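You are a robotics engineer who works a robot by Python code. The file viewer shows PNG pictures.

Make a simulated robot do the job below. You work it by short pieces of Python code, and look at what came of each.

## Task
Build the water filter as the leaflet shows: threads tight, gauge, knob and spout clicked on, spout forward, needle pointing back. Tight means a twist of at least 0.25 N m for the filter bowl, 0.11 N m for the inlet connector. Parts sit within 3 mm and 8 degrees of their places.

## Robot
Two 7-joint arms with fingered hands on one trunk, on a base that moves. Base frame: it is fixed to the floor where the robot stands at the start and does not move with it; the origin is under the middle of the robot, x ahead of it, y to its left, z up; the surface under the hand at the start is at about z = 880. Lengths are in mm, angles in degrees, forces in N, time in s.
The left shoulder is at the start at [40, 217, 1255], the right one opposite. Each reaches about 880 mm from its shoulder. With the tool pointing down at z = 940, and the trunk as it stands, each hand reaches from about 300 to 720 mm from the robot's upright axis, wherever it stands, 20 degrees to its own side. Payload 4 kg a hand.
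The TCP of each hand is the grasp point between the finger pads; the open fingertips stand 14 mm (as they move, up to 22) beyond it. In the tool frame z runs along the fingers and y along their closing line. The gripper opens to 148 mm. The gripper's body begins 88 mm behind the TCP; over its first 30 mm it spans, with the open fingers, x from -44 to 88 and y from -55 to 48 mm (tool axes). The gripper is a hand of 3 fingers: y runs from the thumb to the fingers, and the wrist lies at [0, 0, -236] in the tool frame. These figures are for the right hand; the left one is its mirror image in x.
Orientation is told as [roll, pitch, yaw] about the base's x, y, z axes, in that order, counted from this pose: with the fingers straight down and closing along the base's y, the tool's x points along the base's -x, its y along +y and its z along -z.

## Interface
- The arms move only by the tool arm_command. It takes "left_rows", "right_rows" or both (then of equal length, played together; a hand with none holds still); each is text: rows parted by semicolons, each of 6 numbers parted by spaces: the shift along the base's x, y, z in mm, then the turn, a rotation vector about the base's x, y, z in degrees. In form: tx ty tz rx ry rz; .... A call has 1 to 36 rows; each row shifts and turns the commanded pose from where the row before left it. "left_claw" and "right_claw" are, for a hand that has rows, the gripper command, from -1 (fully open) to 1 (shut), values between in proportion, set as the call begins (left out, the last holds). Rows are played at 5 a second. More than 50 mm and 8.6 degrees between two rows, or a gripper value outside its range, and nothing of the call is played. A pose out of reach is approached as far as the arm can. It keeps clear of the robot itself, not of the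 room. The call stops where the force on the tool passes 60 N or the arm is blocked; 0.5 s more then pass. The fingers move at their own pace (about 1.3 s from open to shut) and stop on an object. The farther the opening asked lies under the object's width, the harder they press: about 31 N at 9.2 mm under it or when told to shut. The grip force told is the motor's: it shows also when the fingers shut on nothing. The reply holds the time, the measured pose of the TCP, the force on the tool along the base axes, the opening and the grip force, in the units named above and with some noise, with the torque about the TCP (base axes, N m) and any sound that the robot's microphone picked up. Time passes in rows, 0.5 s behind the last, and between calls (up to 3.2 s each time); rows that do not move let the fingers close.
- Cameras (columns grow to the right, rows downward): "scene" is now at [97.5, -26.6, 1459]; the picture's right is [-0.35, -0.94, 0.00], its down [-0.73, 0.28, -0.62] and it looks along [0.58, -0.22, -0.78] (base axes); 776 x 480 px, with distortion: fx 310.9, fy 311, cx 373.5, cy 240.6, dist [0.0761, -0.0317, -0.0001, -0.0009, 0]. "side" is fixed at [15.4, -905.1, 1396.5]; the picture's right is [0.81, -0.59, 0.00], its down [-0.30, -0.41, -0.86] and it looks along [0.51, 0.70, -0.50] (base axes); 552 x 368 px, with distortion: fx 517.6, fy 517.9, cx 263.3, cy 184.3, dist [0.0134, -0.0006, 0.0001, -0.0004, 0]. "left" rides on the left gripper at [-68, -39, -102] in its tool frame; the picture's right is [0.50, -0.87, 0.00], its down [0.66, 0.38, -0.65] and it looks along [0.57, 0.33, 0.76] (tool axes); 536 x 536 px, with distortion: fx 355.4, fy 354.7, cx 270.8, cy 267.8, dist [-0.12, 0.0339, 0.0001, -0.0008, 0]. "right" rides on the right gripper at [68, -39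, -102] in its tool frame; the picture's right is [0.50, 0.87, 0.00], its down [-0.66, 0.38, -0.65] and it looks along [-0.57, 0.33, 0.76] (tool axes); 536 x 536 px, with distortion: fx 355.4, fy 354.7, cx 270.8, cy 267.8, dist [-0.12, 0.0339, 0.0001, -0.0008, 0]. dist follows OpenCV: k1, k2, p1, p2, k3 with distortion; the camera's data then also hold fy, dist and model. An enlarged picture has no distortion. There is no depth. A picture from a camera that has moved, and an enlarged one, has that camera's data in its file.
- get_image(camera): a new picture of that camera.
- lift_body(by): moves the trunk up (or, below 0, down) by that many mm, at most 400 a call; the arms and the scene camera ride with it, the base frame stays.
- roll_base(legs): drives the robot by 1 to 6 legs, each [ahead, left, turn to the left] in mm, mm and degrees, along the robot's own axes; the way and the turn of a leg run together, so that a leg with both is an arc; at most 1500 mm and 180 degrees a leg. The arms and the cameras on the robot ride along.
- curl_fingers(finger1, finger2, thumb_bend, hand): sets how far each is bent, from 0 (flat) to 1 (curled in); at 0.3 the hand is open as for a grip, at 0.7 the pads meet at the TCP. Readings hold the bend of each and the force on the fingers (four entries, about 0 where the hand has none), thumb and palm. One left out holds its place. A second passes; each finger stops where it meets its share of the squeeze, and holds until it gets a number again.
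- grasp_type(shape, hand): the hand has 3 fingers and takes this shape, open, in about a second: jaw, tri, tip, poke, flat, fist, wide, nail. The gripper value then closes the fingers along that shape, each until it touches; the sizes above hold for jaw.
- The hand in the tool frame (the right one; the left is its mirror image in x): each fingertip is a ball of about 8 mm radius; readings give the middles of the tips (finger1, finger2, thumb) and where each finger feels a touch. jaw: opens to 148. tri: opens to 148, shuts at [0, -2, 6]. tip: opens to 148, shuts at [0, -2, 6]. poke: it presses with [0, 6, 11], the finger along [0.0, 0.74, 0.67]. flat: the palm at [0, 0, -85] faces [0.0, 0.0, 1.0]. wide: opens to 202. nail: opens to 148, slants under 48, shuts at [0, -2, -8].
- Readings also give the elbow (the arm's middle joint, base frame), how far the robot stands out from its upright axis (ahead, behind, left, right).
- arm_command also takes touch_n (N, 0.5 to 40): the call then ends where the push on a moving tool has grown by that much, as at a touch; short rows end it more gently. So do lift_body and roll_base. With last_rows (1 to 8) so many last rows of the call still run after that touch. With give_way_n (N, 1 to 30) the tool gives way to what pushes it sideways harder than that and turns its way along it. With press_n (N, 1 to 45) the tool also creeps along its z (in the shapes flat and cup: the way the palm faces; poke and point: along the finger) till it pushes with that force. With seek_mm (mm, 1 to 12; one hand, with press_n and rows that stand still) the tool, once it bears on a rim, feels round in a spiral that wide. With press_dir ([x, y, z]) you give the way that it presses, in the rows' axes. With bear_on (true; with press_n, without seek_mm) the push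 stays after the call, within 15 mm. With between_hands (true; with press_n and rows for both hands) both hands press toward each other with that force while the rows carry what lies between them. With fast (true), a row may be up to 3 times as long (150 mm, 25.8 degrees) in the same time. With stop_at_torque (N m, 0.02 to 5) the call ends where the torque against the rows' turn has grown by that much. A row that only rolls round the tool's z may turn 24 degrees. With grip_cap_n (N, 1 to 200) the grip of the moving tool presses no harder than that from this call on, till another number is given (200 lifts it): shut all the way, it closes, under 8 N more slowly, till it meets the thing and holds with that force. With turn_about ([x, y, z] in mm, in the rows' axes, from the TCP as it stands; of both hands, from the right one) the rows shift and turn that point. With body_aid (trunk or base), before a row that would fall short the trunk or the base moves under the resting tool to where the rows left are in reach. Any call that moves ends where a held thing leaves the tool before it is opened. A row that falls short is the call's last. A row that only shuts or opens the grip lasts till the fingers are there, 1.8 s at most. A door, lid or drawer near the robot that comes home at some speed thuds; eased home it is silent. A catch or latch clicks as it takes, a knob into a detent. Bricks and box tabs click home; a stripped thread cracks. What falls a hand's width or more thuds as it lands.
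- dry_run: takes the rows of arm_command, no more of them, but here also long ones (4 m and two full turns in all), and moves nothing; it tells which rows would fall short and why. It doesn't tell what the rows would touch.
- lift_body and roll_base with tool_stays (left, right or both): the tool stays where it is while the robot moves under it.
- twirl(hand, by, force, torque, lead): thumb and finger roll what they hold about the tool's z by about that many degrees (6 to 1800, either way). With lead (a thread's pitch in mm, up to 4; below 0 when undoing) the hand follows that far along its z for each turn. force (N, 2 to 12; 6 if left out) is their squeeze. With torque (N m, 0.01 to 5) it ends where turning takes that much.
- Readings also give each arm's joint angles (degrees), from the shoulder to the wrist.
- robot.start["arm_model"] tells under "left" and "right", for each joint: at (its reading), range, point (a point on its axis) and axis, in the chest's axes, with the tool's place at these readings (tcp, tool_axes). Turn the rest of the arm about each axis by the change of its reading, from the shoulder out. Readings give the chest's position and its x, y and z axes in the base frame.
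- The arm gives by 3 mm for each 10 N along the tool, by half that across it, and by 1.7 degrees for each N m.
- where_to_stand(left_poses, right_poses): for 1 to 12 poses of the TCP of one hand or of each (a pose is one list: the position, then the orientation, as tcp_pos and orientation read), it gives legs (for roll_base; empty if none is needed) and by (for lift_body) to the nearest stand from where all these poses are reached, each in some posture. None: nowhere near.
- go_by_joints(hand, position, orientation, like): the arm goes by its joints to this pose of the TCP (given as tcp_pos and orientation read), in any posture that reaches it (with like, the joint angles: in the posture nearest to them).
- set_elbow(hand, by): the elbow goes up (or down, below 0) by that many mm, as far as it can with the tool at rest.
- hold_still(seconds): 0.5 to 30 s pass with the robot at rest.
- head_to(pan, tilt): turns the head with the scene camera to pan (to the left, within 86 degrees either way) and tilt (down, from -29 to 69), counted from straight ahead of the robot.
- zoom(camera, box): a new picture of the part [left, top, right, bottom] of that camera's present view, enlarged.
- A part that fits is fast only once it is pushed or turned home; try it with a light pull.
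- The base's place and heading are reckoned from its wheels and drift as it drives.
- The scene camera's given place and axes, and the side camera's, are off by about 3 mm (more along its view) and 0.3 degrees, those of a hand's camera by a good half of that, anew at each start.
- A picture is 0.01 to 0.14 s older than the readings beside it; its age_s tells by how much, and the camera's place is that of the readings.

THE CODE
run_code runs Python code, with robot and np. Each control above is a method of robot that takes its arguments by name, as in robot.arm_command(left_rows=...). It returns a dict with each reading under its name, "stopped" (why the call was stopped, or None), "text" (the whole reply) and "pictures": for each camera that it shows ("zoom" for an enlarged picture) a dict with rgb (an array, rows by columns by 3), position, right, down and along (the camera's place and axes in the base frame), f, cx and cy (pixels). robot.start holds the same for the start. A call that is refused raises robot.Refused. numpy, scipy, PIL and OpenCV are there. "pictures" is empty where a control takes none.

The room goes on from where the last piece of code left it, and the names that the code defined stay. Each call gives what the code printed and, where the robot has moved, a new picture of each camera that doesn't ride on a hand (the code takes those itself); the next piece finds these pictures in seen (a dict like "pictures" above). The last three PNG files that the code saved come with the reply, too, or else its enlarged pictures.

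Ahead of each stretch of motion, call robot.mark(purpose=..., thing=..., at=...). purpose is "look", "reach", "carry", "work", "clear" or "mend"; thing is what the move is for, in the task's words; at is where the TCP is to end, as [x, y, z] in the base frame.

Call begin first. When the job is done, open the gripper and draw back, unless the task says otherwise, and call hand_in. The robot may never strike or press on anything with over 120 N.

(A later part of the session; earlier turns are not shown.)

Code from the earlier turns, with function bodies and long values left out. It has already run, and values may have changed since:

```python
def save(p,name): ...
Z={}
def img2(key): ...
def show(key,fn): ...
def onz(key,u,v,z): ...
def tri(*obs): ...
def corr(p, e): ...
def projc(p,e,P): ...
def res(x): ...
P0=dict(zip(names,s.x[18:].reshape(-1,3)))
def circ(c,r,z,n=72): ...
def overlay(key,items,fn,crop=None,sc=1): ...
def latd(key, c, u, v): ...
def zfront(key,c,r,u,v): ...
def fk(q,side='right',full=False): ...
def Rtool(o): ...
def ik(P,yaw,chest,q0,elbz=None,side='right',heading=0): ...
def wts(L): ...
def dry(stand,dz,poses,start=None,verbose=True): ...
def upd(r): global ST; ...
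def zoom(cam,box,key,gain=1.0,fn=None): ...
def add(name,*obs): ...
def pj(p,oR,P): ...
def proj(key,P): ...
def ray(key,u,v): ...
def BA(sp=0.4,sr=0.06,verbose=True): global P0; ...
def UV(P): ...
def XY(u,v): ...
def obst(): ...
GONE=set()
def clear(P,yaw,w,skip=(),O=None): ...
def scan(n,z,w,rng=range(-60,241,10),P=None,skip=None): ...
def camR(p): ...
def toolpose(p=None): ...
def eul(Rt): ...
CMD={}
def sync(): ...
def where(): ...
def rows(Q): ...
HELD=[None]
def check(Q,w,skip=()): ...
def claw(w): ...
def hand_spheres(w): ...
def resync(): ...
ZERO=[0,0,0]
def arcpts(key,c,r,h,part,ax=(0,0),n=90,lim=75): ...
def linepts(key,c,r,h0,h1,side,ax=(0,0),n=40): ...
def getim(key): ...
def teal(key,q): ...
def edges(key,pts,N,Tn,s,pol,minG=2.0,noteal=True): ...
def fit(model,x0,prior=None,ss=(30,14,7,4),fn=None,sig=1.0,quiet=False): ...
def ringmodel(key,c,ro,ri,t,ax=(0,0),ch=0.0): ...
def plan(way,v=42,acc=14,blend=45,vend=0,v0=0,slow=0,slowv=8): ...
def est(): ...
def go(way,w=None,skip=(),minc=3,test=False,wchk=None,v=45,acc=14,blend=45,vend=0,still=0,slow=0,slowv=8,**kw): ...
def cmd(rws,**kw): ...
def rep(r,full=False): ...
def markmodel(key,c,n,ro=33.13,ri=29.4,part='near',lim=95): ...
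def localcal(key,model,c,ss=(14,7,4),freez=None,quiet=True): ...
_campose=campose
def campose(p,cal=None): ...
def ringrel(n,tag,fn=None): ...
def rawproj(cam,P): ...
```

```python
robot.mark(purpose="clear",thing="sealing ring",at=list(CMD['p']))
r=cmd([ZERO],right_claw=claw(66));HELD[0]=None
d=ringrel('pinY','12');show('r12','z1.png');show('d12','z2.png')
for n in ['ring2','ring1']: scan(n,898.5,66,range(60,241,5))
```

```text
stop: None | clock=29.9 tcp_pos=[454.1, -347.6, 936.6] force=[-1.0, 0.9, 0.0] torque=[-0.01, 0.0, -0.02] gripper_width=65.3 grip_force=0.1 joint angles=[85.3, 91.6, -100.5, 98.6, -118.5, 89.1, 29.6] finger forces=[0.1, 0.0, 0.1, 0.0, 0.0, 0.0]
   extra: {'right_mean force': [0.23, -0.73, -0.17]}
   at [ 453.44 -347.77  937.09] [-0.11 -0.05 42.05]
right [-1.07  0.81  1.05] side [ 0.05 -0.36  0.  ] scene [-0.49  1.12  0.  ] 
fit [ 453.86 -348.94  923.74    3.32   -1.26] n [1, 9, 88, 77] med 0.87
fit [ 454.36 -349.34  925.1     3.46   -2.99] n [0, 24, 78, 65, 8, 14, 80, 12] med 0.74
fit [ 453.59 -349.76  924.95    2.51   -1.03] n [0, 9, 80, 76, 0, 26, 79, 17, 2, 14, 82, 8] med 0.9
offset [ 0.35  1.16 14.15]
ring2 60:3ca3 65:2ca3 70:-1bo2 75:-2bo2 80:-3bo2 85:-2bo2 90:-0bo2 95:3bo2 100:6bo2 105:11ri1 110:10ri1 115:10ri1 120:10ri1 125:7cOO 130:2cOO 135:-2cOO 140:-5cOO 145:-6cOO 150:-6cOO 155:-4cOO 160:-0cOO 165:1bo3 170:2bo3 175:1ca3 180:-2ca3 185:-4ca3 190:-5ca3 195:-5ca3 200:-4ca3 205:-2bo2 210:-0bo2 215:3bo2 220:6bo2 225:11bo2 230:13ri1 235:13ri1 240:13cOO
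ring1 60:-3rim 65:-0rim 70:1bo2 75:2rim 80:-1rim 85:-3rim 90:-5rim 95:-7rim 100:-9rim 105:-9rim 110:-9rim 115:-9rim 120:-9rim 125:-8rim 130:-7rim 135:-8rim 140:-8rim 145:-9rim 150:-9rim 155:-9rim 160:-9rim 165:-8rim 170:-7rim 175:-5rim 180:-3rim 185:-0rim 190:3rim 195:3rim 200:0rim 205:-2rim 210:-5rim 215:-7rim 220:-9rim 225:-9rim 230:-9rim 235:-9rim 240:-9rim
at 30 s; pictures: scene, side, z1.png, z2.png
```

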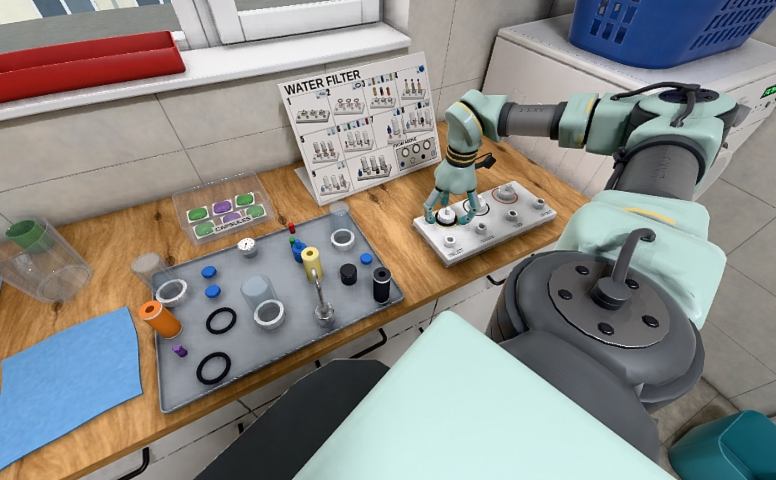

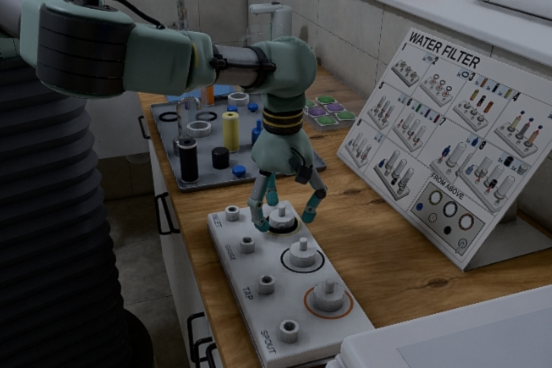

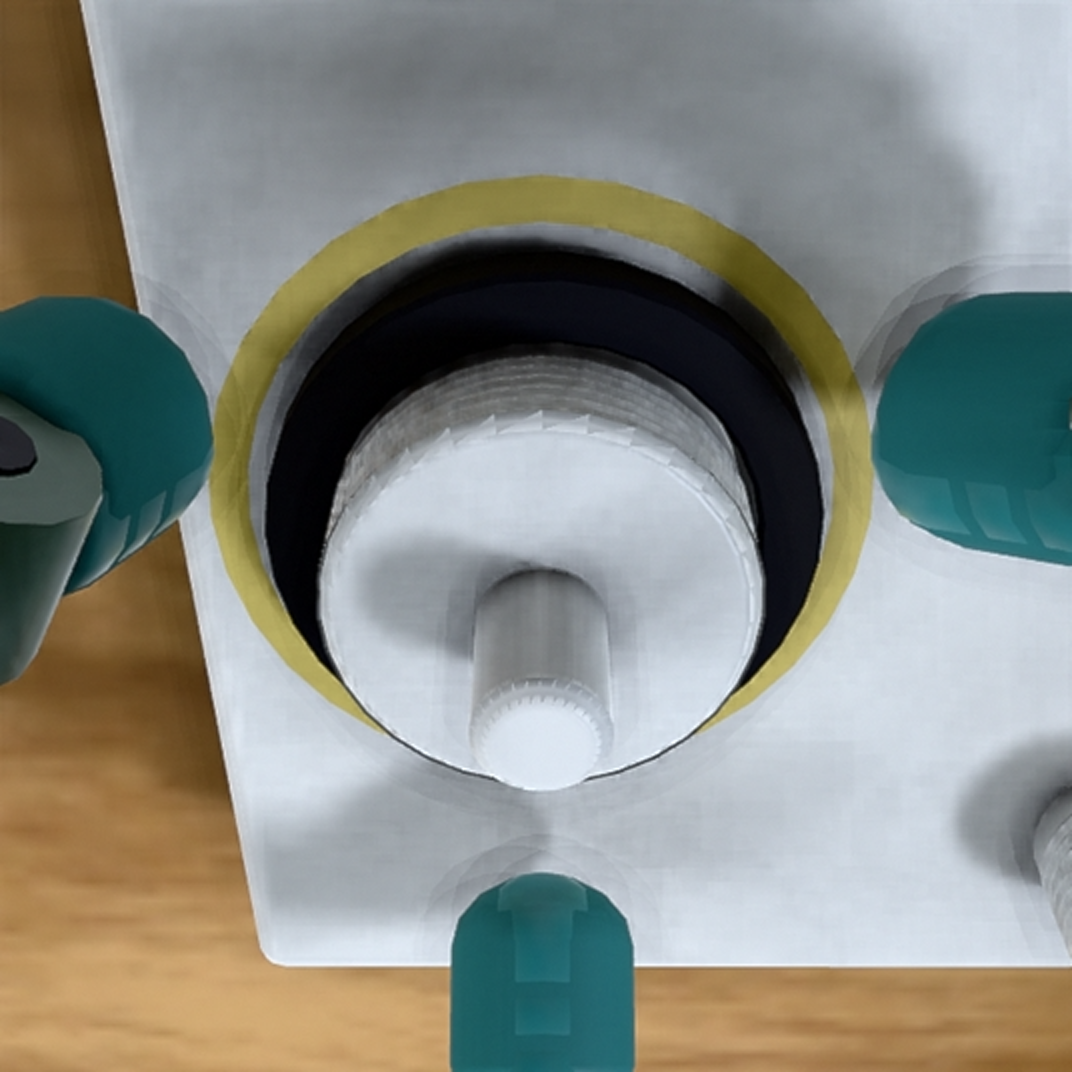

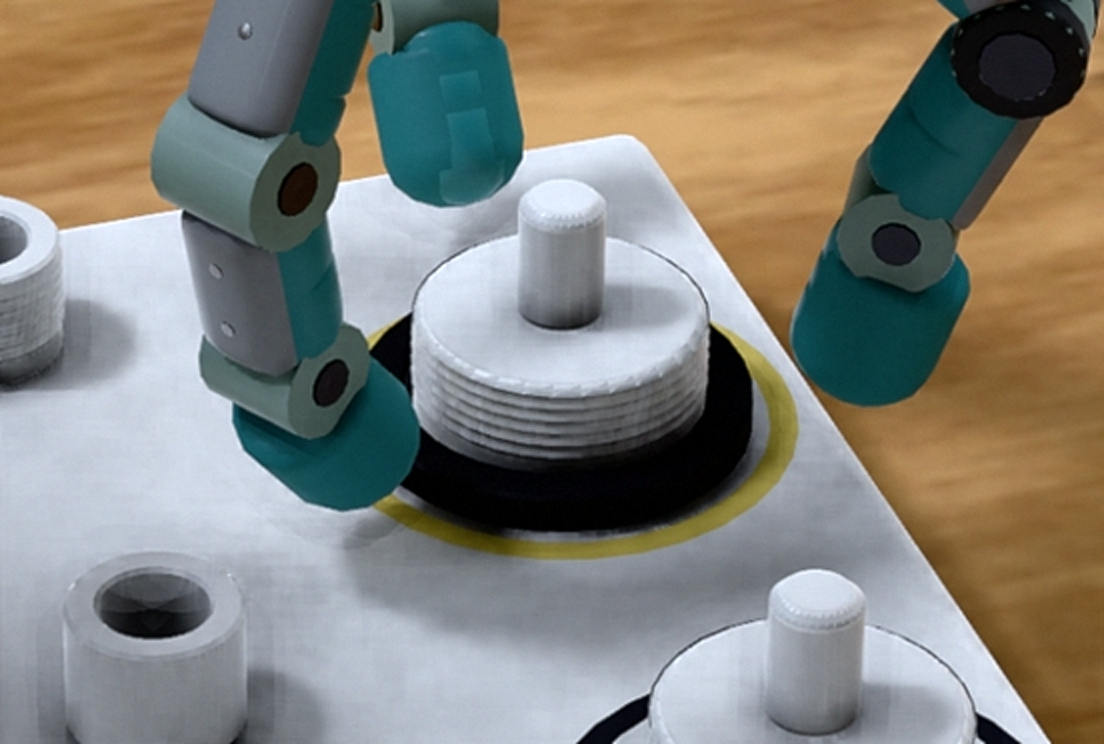

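```python
x=fit(lambda x:sum([ringmodel(k,x[:3],27.42,21.1,4.5,x[3:5])[1:3] for k in ['r12','d12','s12']],[]),[*P0['mY'][:2],911.5,0,0],ss=(14,7,4));print(x[:3]-P0['mY'])
P=CMD['p'];c=np.array([615.3,170.6]);P0['ring2'][:2]=c
robot.mark(purpose="reach",thing="second sealing ring",at=[c[0],c[1],899])
r=go([[P[0],P[1],1045,42],[c[0],c[1],1055,112],[c[0],c[1],922,112]],blend=[(60,90),(90,55)],skip=('ring2',),wchk=66)
zoom("right",[140,80,400,340],'r13',1.2)
P=CMD['p']
x=fit(lambda x:ringmodel('r13',x[:3],27.42,21.1,4.5),[*c,883.5],ss=(60,30,14,7,4),fn='z1.png');print(x-toolpose()[0])
```

```text
fit [ 453.16 -350.2   911.4     0.77   -0.32] n [90, 90, 82, 69, 85, 90] med 0.51
[-0.08  0.72  0.6 ]
rows 20 clear (10.5, 'pinY', array([ 453., -348.,  940.,   42.])) every row is in reach
stop: None | clock=35.1 tcp_pos=[614.0, 169.0, 922.8] force=[0.2, 0.0, 0.2] torque=[0.02, -0.05, 0.02] gripper_width=65.5 grip_force=0.0 joint angles=[80.7, 21.3, -93.6, 94.7, -130.6, 100.7, 21.9] finger forces=[0.1, 0.0, 0.0, 0.1, 0.1, 0.0]
   est [614.8  169.17 922.45] aim [615.3 170.6 922.  112. ] [ -0.12  -0.1  111.71]
fit [614.71 169.68 882.9 ] n [90, 90, 90, 90] med 0.44
[ -0.38   1.75 -39.64]
at 35 s; pictures: scene, side, z1.png
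```

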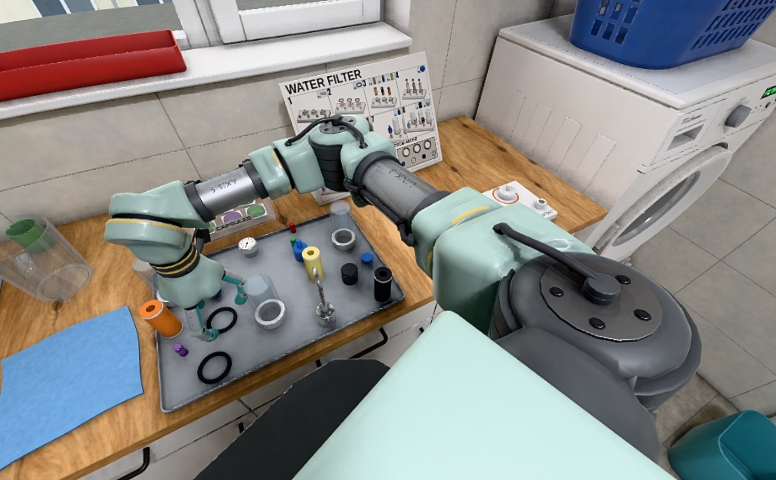

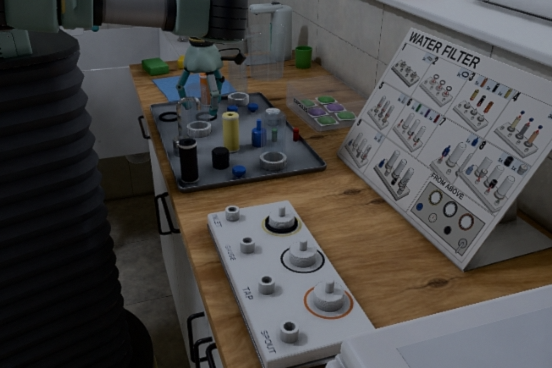

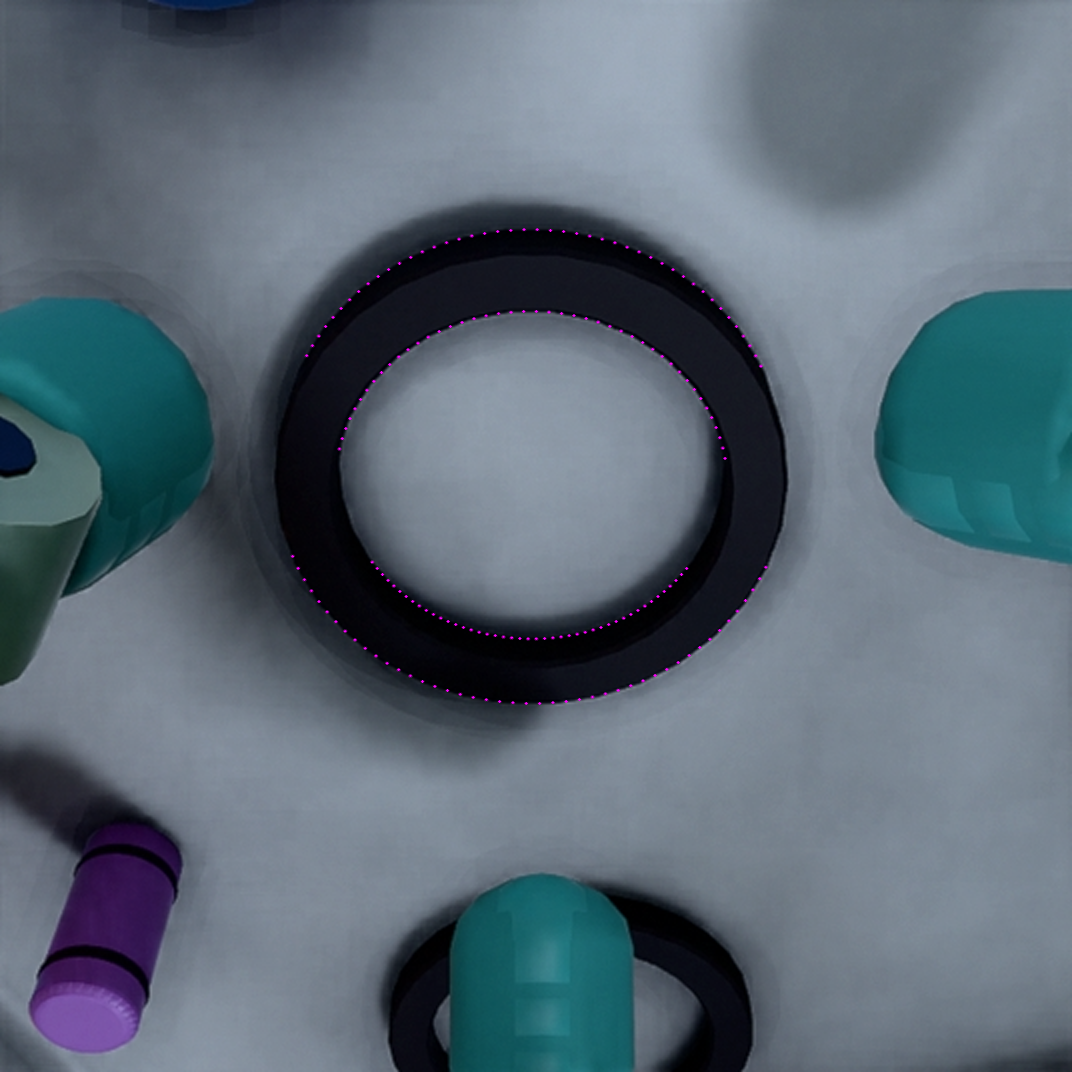

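```python
def ringpick(d):
    dz=d[2]+15.7+2.0
    cmd([[d[0]*.4,d[1]*.4,dz*.25],[d[0]*.4,d[1]*.4,dz*.35],[d[0]*.2,d[1]*.2,dz*.27],[0,0,dz*.13]])
    r=cmd([ZERO]*3,press_n=4)
    r=cmd([ZERO]*3,press_n=4,right_claw=1,grip_cap_n=8)
    zoom("right",[140,80,400,340],'rp',1.2)
    x=fit(lambda x:ringmodel('rp',x[:3],27.42,21.1,4.5,x[3:5]),[*CMD['p'][:2],CMD['p'][2]-16,0,0],ss=(50,30,14,7,4),fn='z1.png')
    P,Rt=toolpose();print(Rt.T@(x[:3]-P))
ringpick(x-toolpose()[0])
```

```text
stop: None | clock=36.3 tcp_pos=[614.1, 171.4, 900.8] force=[-0.4, 0.2, 0.1] torque=[0.01, 0.0, -0.01] gripper_width=65.5 grip_force=0.1 joint angles=[78.5, 20.5, -94.3, 93.2, -131.8, 98.8, 22.3] finger forces=[0.0, 0.0, 0.1, 0.1, 0.0, 0.0]
   at [614.04 172.1  900.52] [ -0.13  -0.19 111.68]
stop: None | clock=37.0 tcp_pos=[614.6, 172.0, 898.4] force=[-1.3, 0.2, 5.5] torque=[0.07, 0.11, 0.03] gripper_width=66.1 grip_force=0.1 joint angles=[78.3, 20.5, -94.3, 92.9, -131.8, 98.6, 22.2] finger forces=[1.1, 4.3, 0.0, 0.0, 0.0, 0.1]
   extra: {'right_mean force': [0.38, 0.02, 1.6], 'right_touch': [[35.1, 20.5, 14.6], [-36.2, 19.5, 14.7], None]}
   at [614.19 172.02 898.71] [ -0.05  -0.21 111.74]
stop: None | clock=38.4 tcp_pos=[614.0, 174.7, 899.7] force=[-1.8, 1.9, 4.7] torque=[0.14, 0.16, 0.03] gripper_width=50.9 grip_force=0.2 joint angles=[78.3, 20.5, -94.2, 92.9, -131.6, 98.6, 22.2] finger forces=[0.2, 4.7, 0.0, 0.0, 0.1, 0.0]
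   extra: {'right_mean force': [-1.12, 1.37, 4.49], 'right_touch': [None, [-31.3, 17.6, 15.3], None]}
   at [614.19 174.16 899.21] [ -0.07  -0.39 111.75]
fit [612.51 171.42 882.53  -0.27  -0.51] n [76, 82, 89, 90] med 0.5
[ 1.47  2.58 16.17]
at 38 s; pictures: scene, side, z1.png
```

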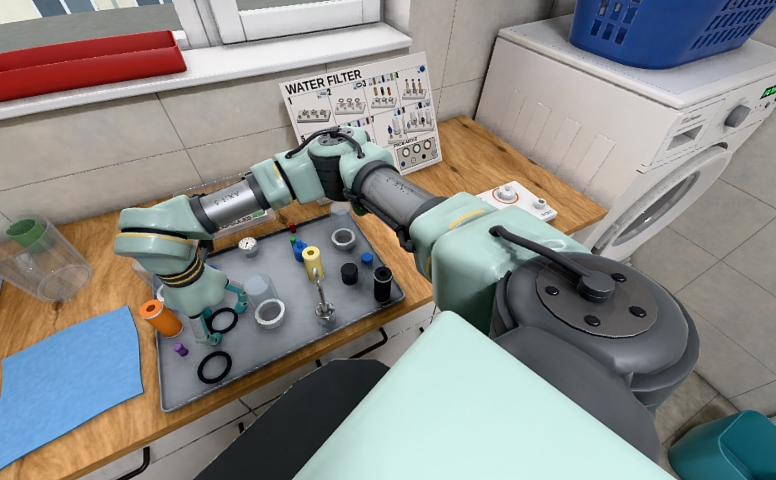

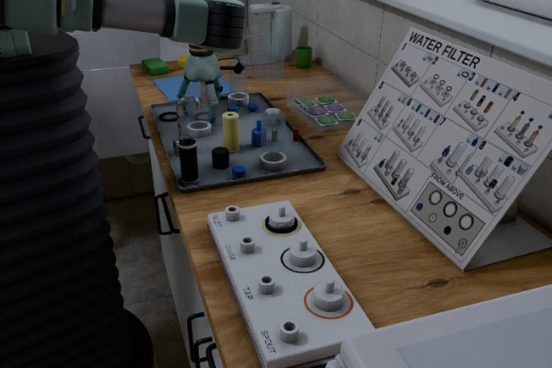

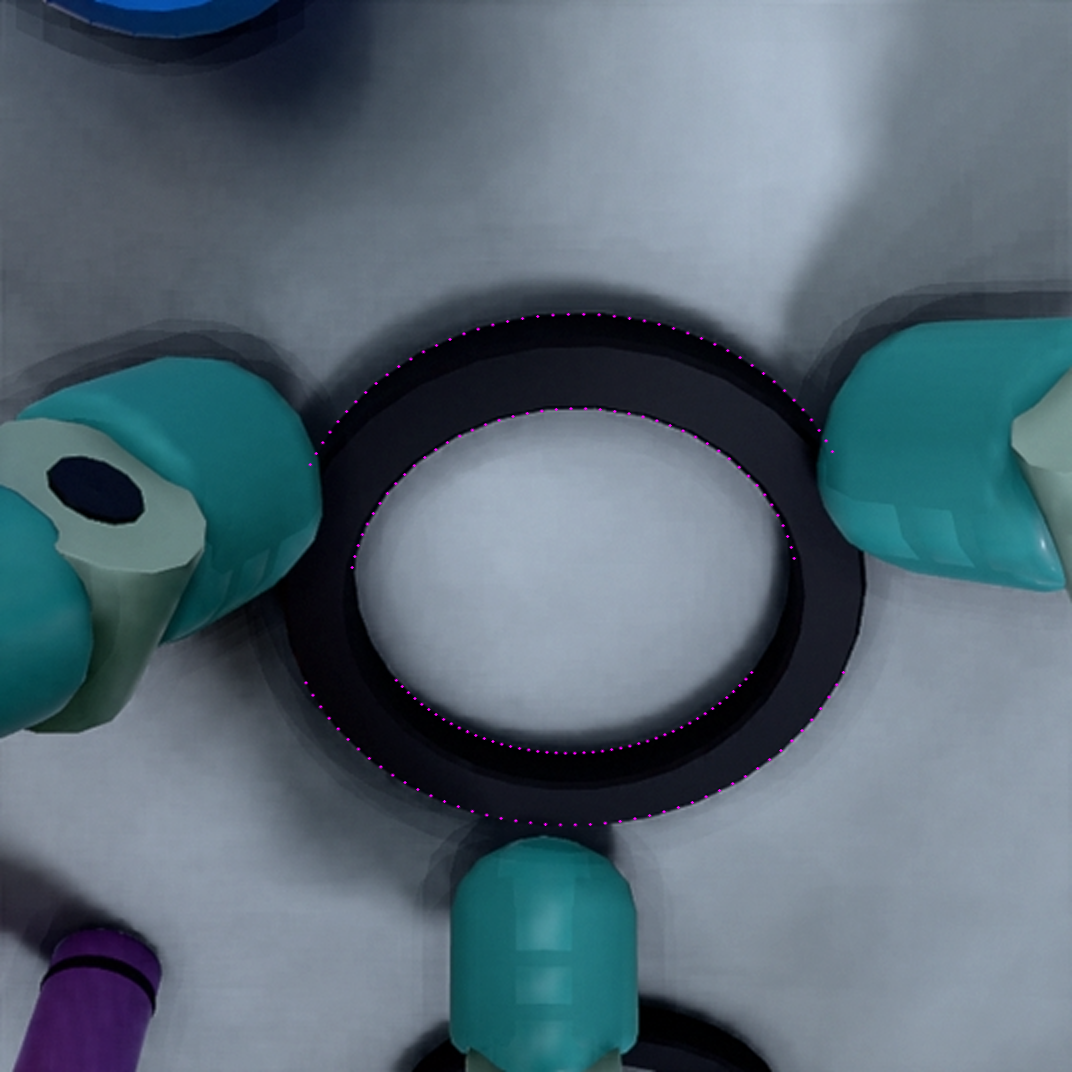

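```python
r=cmd([ZERO]*3,press_n=2.5)
print(r['right_fingertips'])
zoom("right",[140,80,400,340],'rp',1.2)
x=fit(lambda x:ringmodel('rp',x[:3],27.42,21.1,4.5,x[3:5]),[*CMD['p'][:2],CMD['p'][2]-16,0,0],ss=(50,30,14,7,4),fn='z1.png')
P,Rt=toolpose();print(Rt.T@(x[:3]-P))
```

```text
stop: None | clock=39.6 tcp_pos=[613.8, 172.8, 899.3] force=[-1.0, 2.7, 2.2] torque=[0.05, 0.02, -0.02] gripper_width=48.6 grip_force=4.9 joint angles=[78.3, 20.5, -94.3, 93.1, -131.7, 98.6, 22.3] finger forces=[2.7, 4.2, 0.0, 0.0, 2.6, 0.1]
   extra: {'right_mean force': [-1.68, 1.19, 3.36], 'right_touch': [[25.3, 13.4, 8.2], [-22.3, 11.9, 9.6], [0.0, -24.2, 8.8]]}
   at [613.43 173.07 900.1 ] [ -0.03  -0.26 111.81]
[[30.1, 16.8, 5.2], [-27.0, 15.5, 5.6], [0.4, -29.5, 4.9]]
fit [612.34 170.93 885.15  -0.3   -0.42] n [73, 78, 89, 90] med 0.48
[ 2.04  1.56 15.73]
at 40 s; pictures: scene, side, z1.png
```

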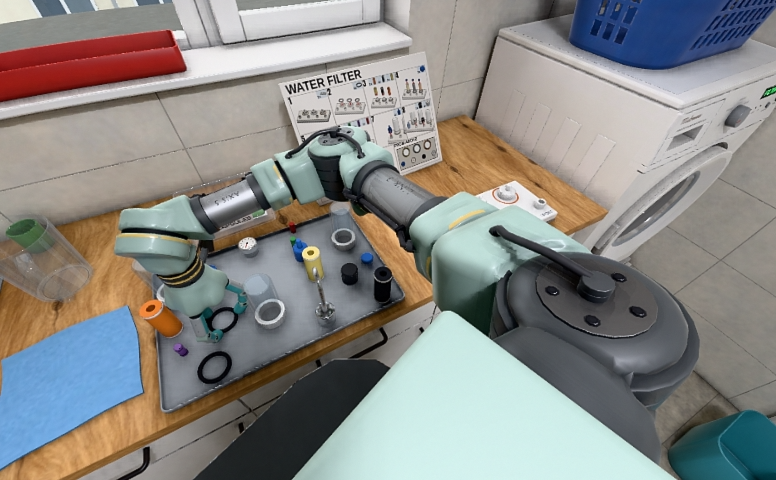

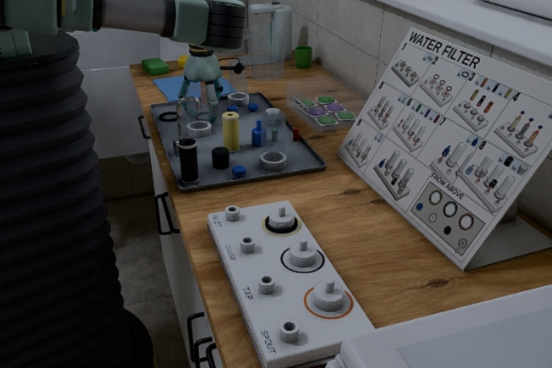

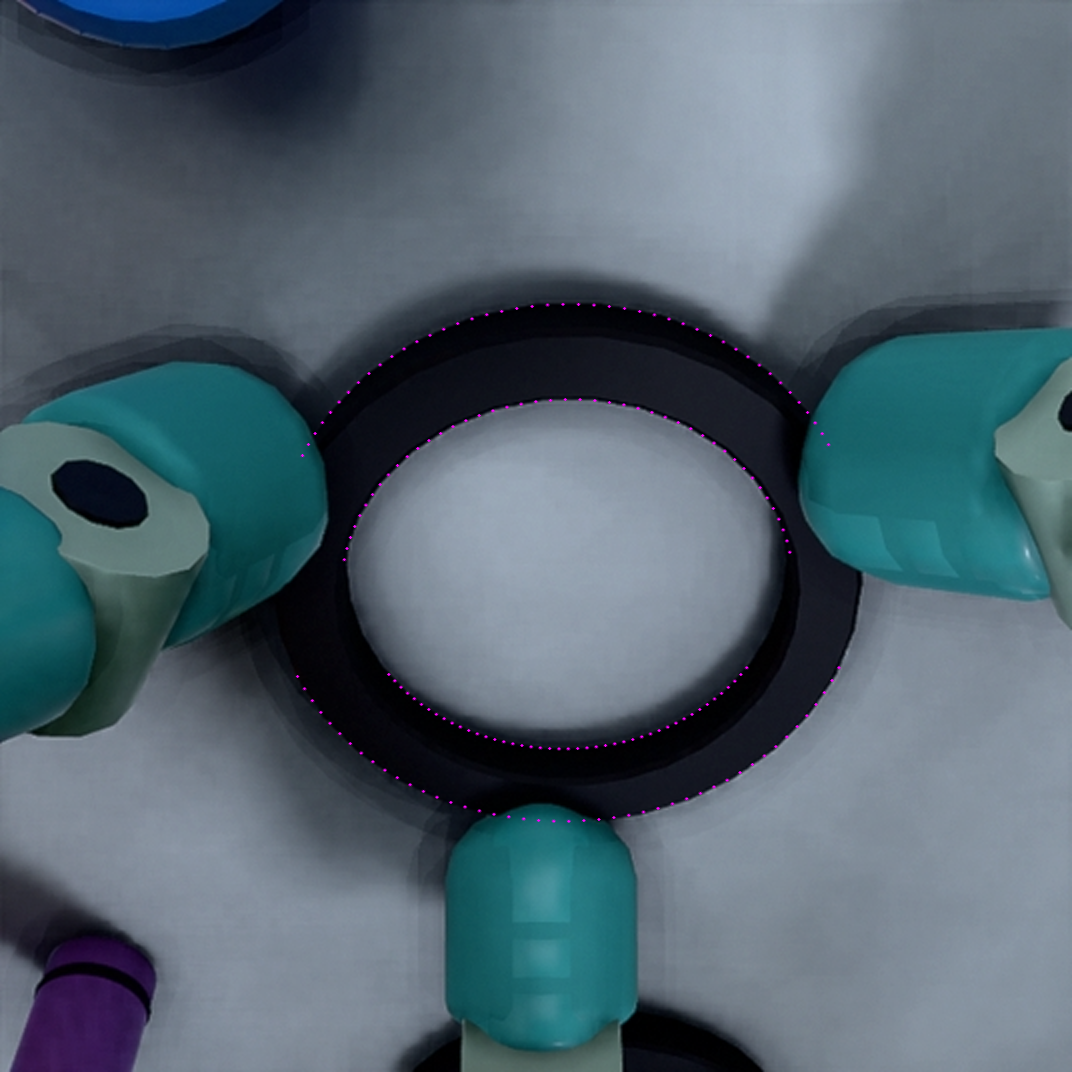

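```python
GONE.add('ring2');HELD[0]=(27.5,21);P=CMD['p'];t=P0['mK'];CMD['yaw']=112
robot.mark(purpose="carry",thing="second sealing ring",at=[t[0],t[1],940])
r=go([[P[0],P[1],1050,112],[t[0]+20,t[1]+70,1050],[t[0],t[1],1010,112],[t[0],t[1],955,112]],slow=3,blend=[(40,70),60,25],skip=('rim','pinK'))
d=ringrel('pinK','14','z1.png')
```

```text
rows 25 clear (16.1, 'ring1', array([613., 173., 901., 112.])) every row is in reach
stop: stopped in row 4 (right hand): the held thing left the tool; the commanded pose is now the measured one | clock=40.8 tcp_pos=[614.2, 172.7, 911.1] force=[0.6, 0.8, -0.4] torque=[-0.01, -0.01, -0.02] gripper_width=30.5 grip_force=0.0 joint angles=[79.8, 20.7, -94.2, 93.9, -131.0, 99.7, 22.4] finger forces=[0.0, 0.1, 0.0, 0.0, 0.0, 0.0]
   extra: {'stopped in row 4 (right hand)': 'the held thing left the tool; the commanded pose is now the measured one'}
   est [614.09 172.57 911.44] aim [ 423.6  -440.92  955.    112.  ] [ -0.03  -0.16 111.72]
right [0. 0. 0.] side [ 0.02 -0.38  0.  ] scene [-2.01  0.14  0.  ] 
fit [615.52 176.93 879.25   2.48 -18.28] n [2, 55, 5, 15] med 0.83
numpy/_core/fromnumeric.py:3860: RuntimeWarning: Mean of empty slice.
  return _methods._mean(a, axis=axis, dtype=dtype,
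numpy/_core/_methods.py:144: RuntimeWarning: invalid value encountered in scalar divide
  ret = ret.dtype.type(ret / rcount)
fit [615.52 176.93 879.25   2.48 -18.28] n [0, 0, 0, 0, 0, 0, 0, 0] med nan
fit [615.56 176.88 879.38   2.32 -18.14] n [2, 54, 5, 14, 0, 0, 0, 0, 0, 0, 0, 0] med 0.82
offset [191.96 617.8  -31.42]
at 42 s; pictures: scene, side, z1.png, z1_1.png, z1_2.png
```

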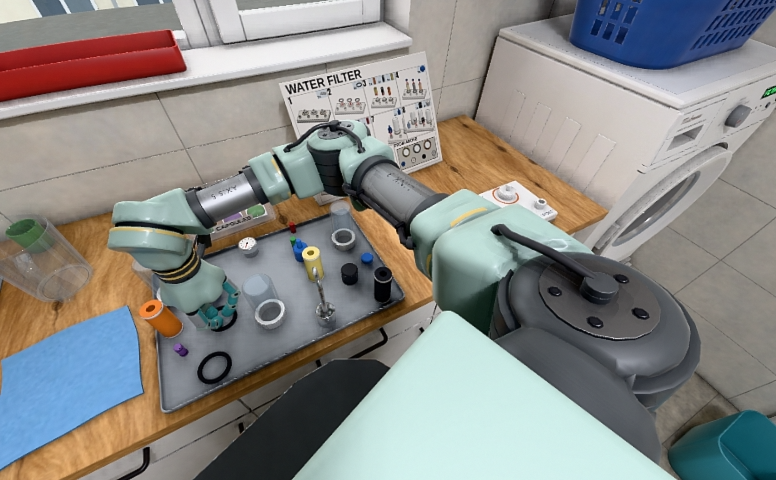

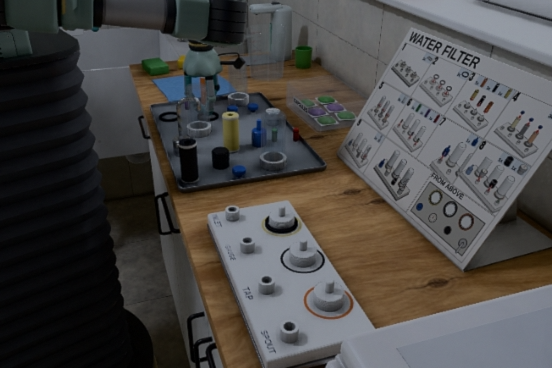

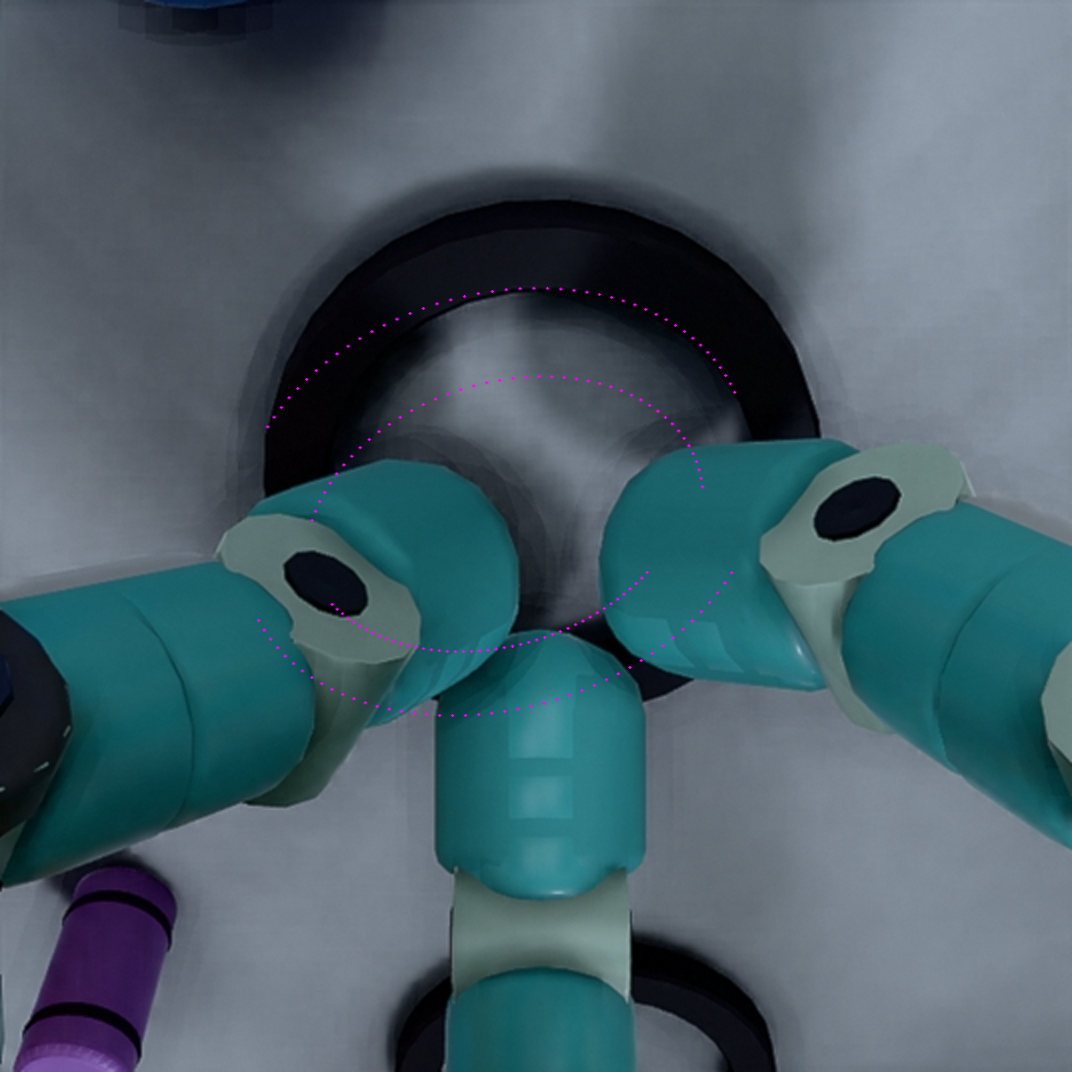

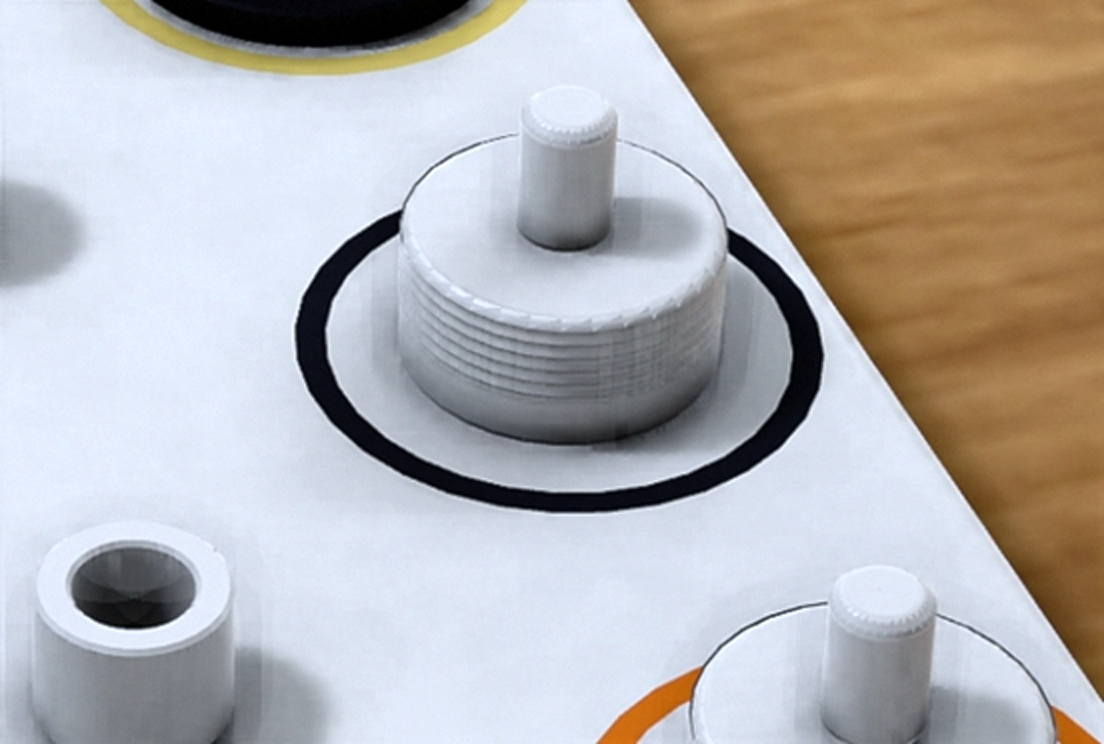

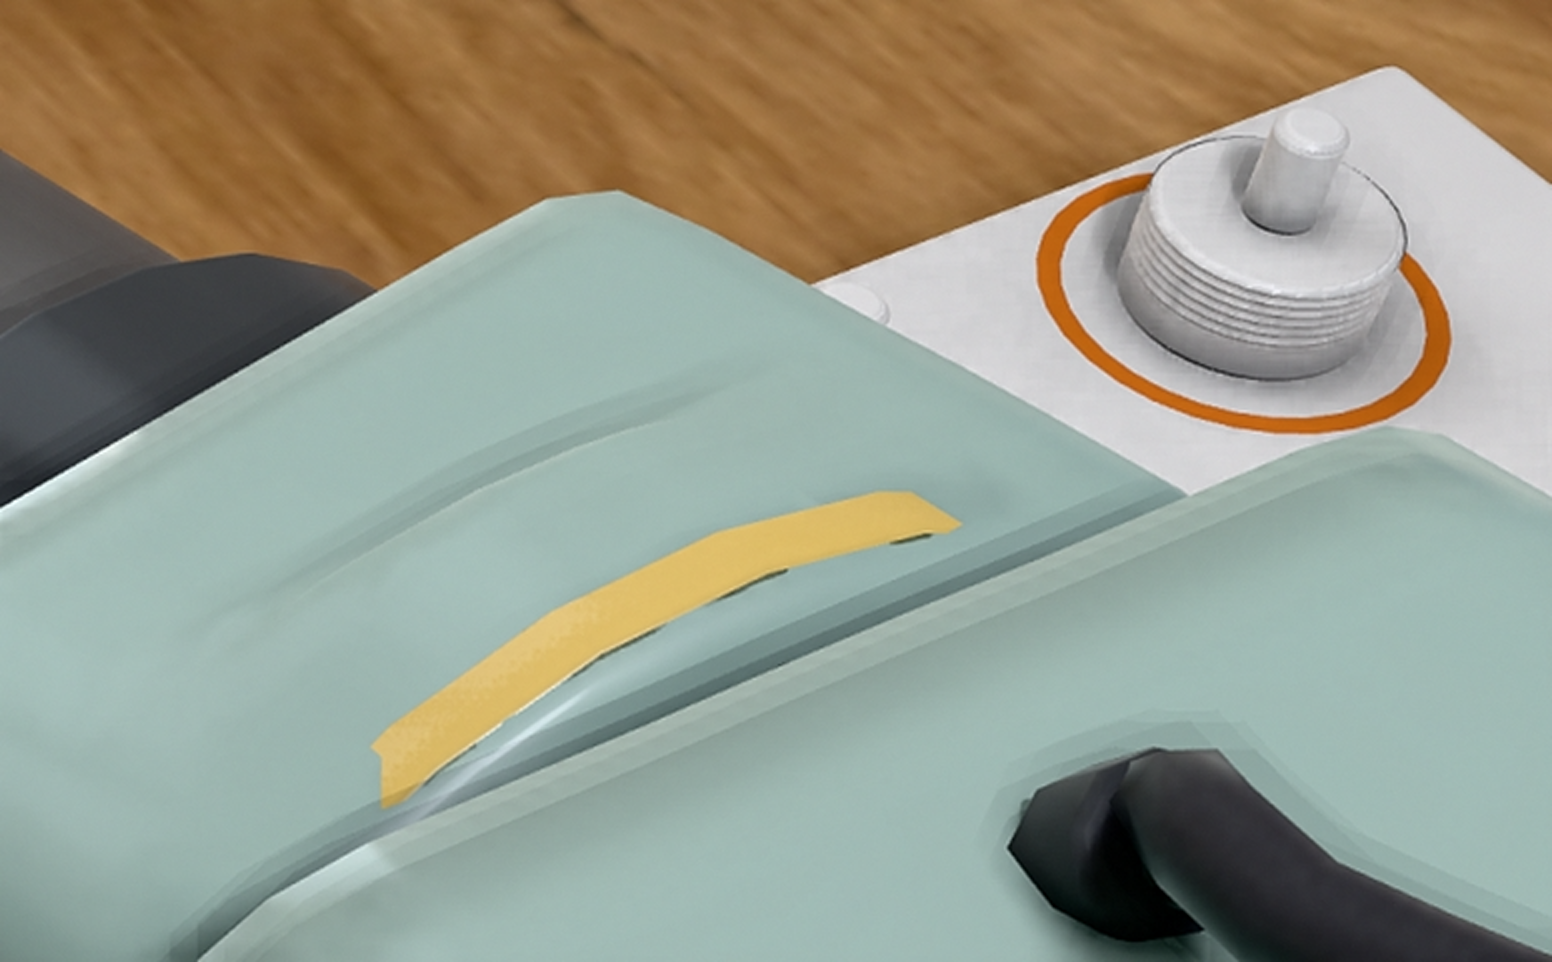

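```python
GONE.discard('ring2');HELD[0]=None
Z['r14'].pop('loc')
x=fit(lambda x:ringmodel('r14',x[:3],27.42,21.1,4.5)[1:3],[613,171,883.5],ss=(60,30,14,7,4),fn='z2.png');d=x-toolpose()[0];print(d)
robot.mark(purpose="mend",thing="second sealing ring",at=[x[0],x[1],901])
dz=d[2]+17.3
r=cmd([[d[0]/2,d[1]/2,0]]*2+[ZERO]+[[0,0,dz/3]]*3,right_claw=claw(63))
def ringtool(tag='rp',z=17,fn='z1.png'):
    zoom("right",[140,80,400,340],tag,1.2);P,Rt=toolpose()
    x=fit(lambda x:ringmodel(tag,x[:3],27.42,21.1,4.5,x[3:5]),[*P[:2],P[2]-z,0,0],ss=(50,30,14,7,4),fn=fn)
    print('rel',x[:3]-P);return x[:3]-P
d=ringtool()
```

```text
fit [617.89 169.16 883.6 ] n [90, 70] med 0.52
[  3.9   -3.28 -28.17]
stop: None | clock=43.4 tcp_pos=[617.6, 171.1, 901.4] force=[0.3, 0.5, -0.2] torque=[0.03, -0.02, -0.03] gripper_width=63.3 grip_force=0.1 joint angles=[78.9, 20.6, -94.5, 92.6, -131.3, 98.6, 21.8] finger forces=[0.0, 0.0, 0.1, 0.0, 0.0, 0.0]
   at [617.14 170.85 901.59] [ -0.09  -0.12 111.66]
fit [616.89 169.02 883.27  -0.21  -0.32] n [90, 90, 90, 90] med 0.5
rel [  0.22  -1.58 -18.52]
at 43 s; pictures: scene, side, z2.png, z1.png
```

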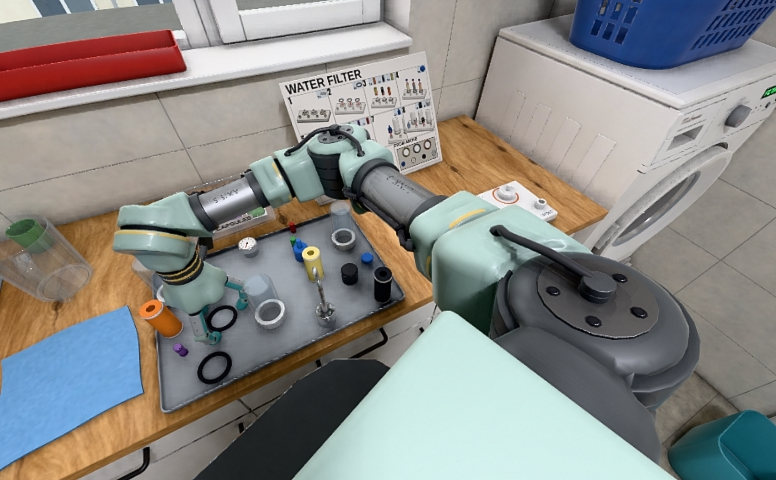

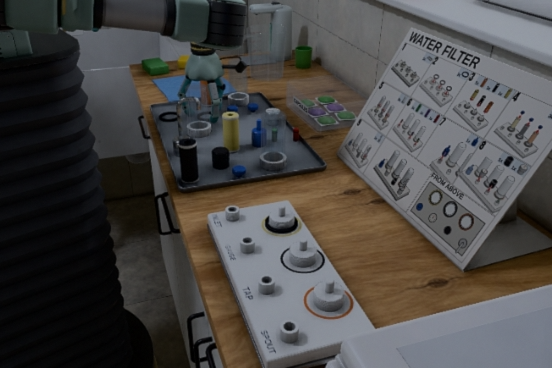

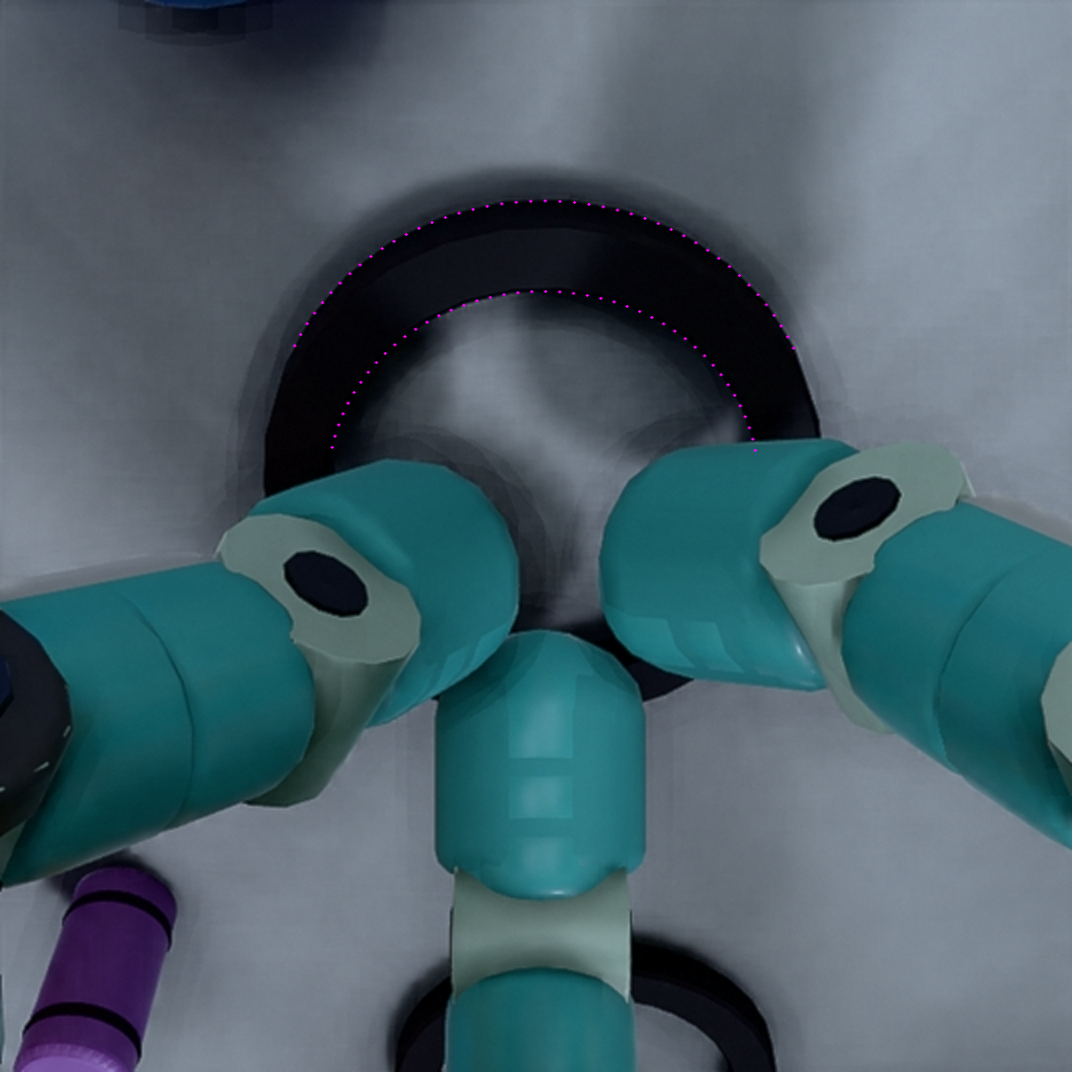

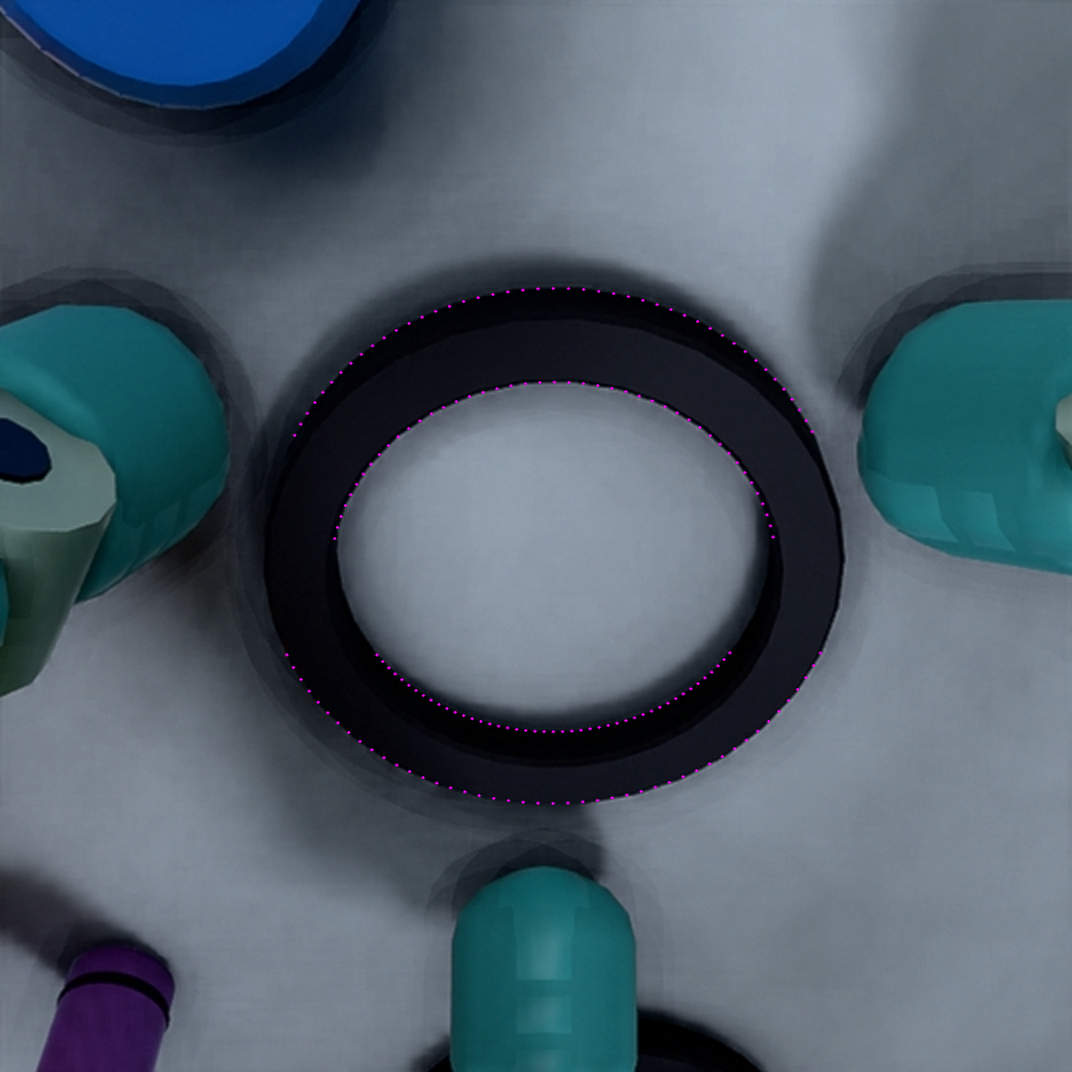

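```python
r=cmd([[.1,-1.0,-.3]]+[ZERO]*7,right_claw=1,grip_cap_n=8);print(r['right_fingertips'])
d=ringtool()
```

```text
stop: None | clock=45.3 tcp_pos=[617.2, 169.2, 902.4] force=[-0.5, 0.2, 3.5] torque=[-0.04, -0.03, -0.01] gripper_width=40.2 grip_force=7.7 joint angles=[78.9, 20.8, -94.4, 92.7, -131.2, 98.6, 21.7] finger forces=[6.7, 6.1, 0.0, 0.0, 5.5, 0.1]
   extra: {'right_mean force': [-0.11, 0.05, 1.96], 'right_touch': [[22.5, 14.3, 14.5], [-22.4, 12.5, 14.1], [-0.6, -25.2, 14.4]]}
   at [617.24 169.26 903.08] [ -0.05  -0.16 111.66]
[[25.2, 14.0, 4.9], [-23.7, 14.5, 5.4], [-0.1, -24.8, 5.3]]
fit [616.57 169.04 884.38  -0.31  -0.34] n [73, 72, 60, 90] med 0.42
rel [ -0.7   -0.29 -19.38]
at 45 s; pictures: scene, side, z1.png
```

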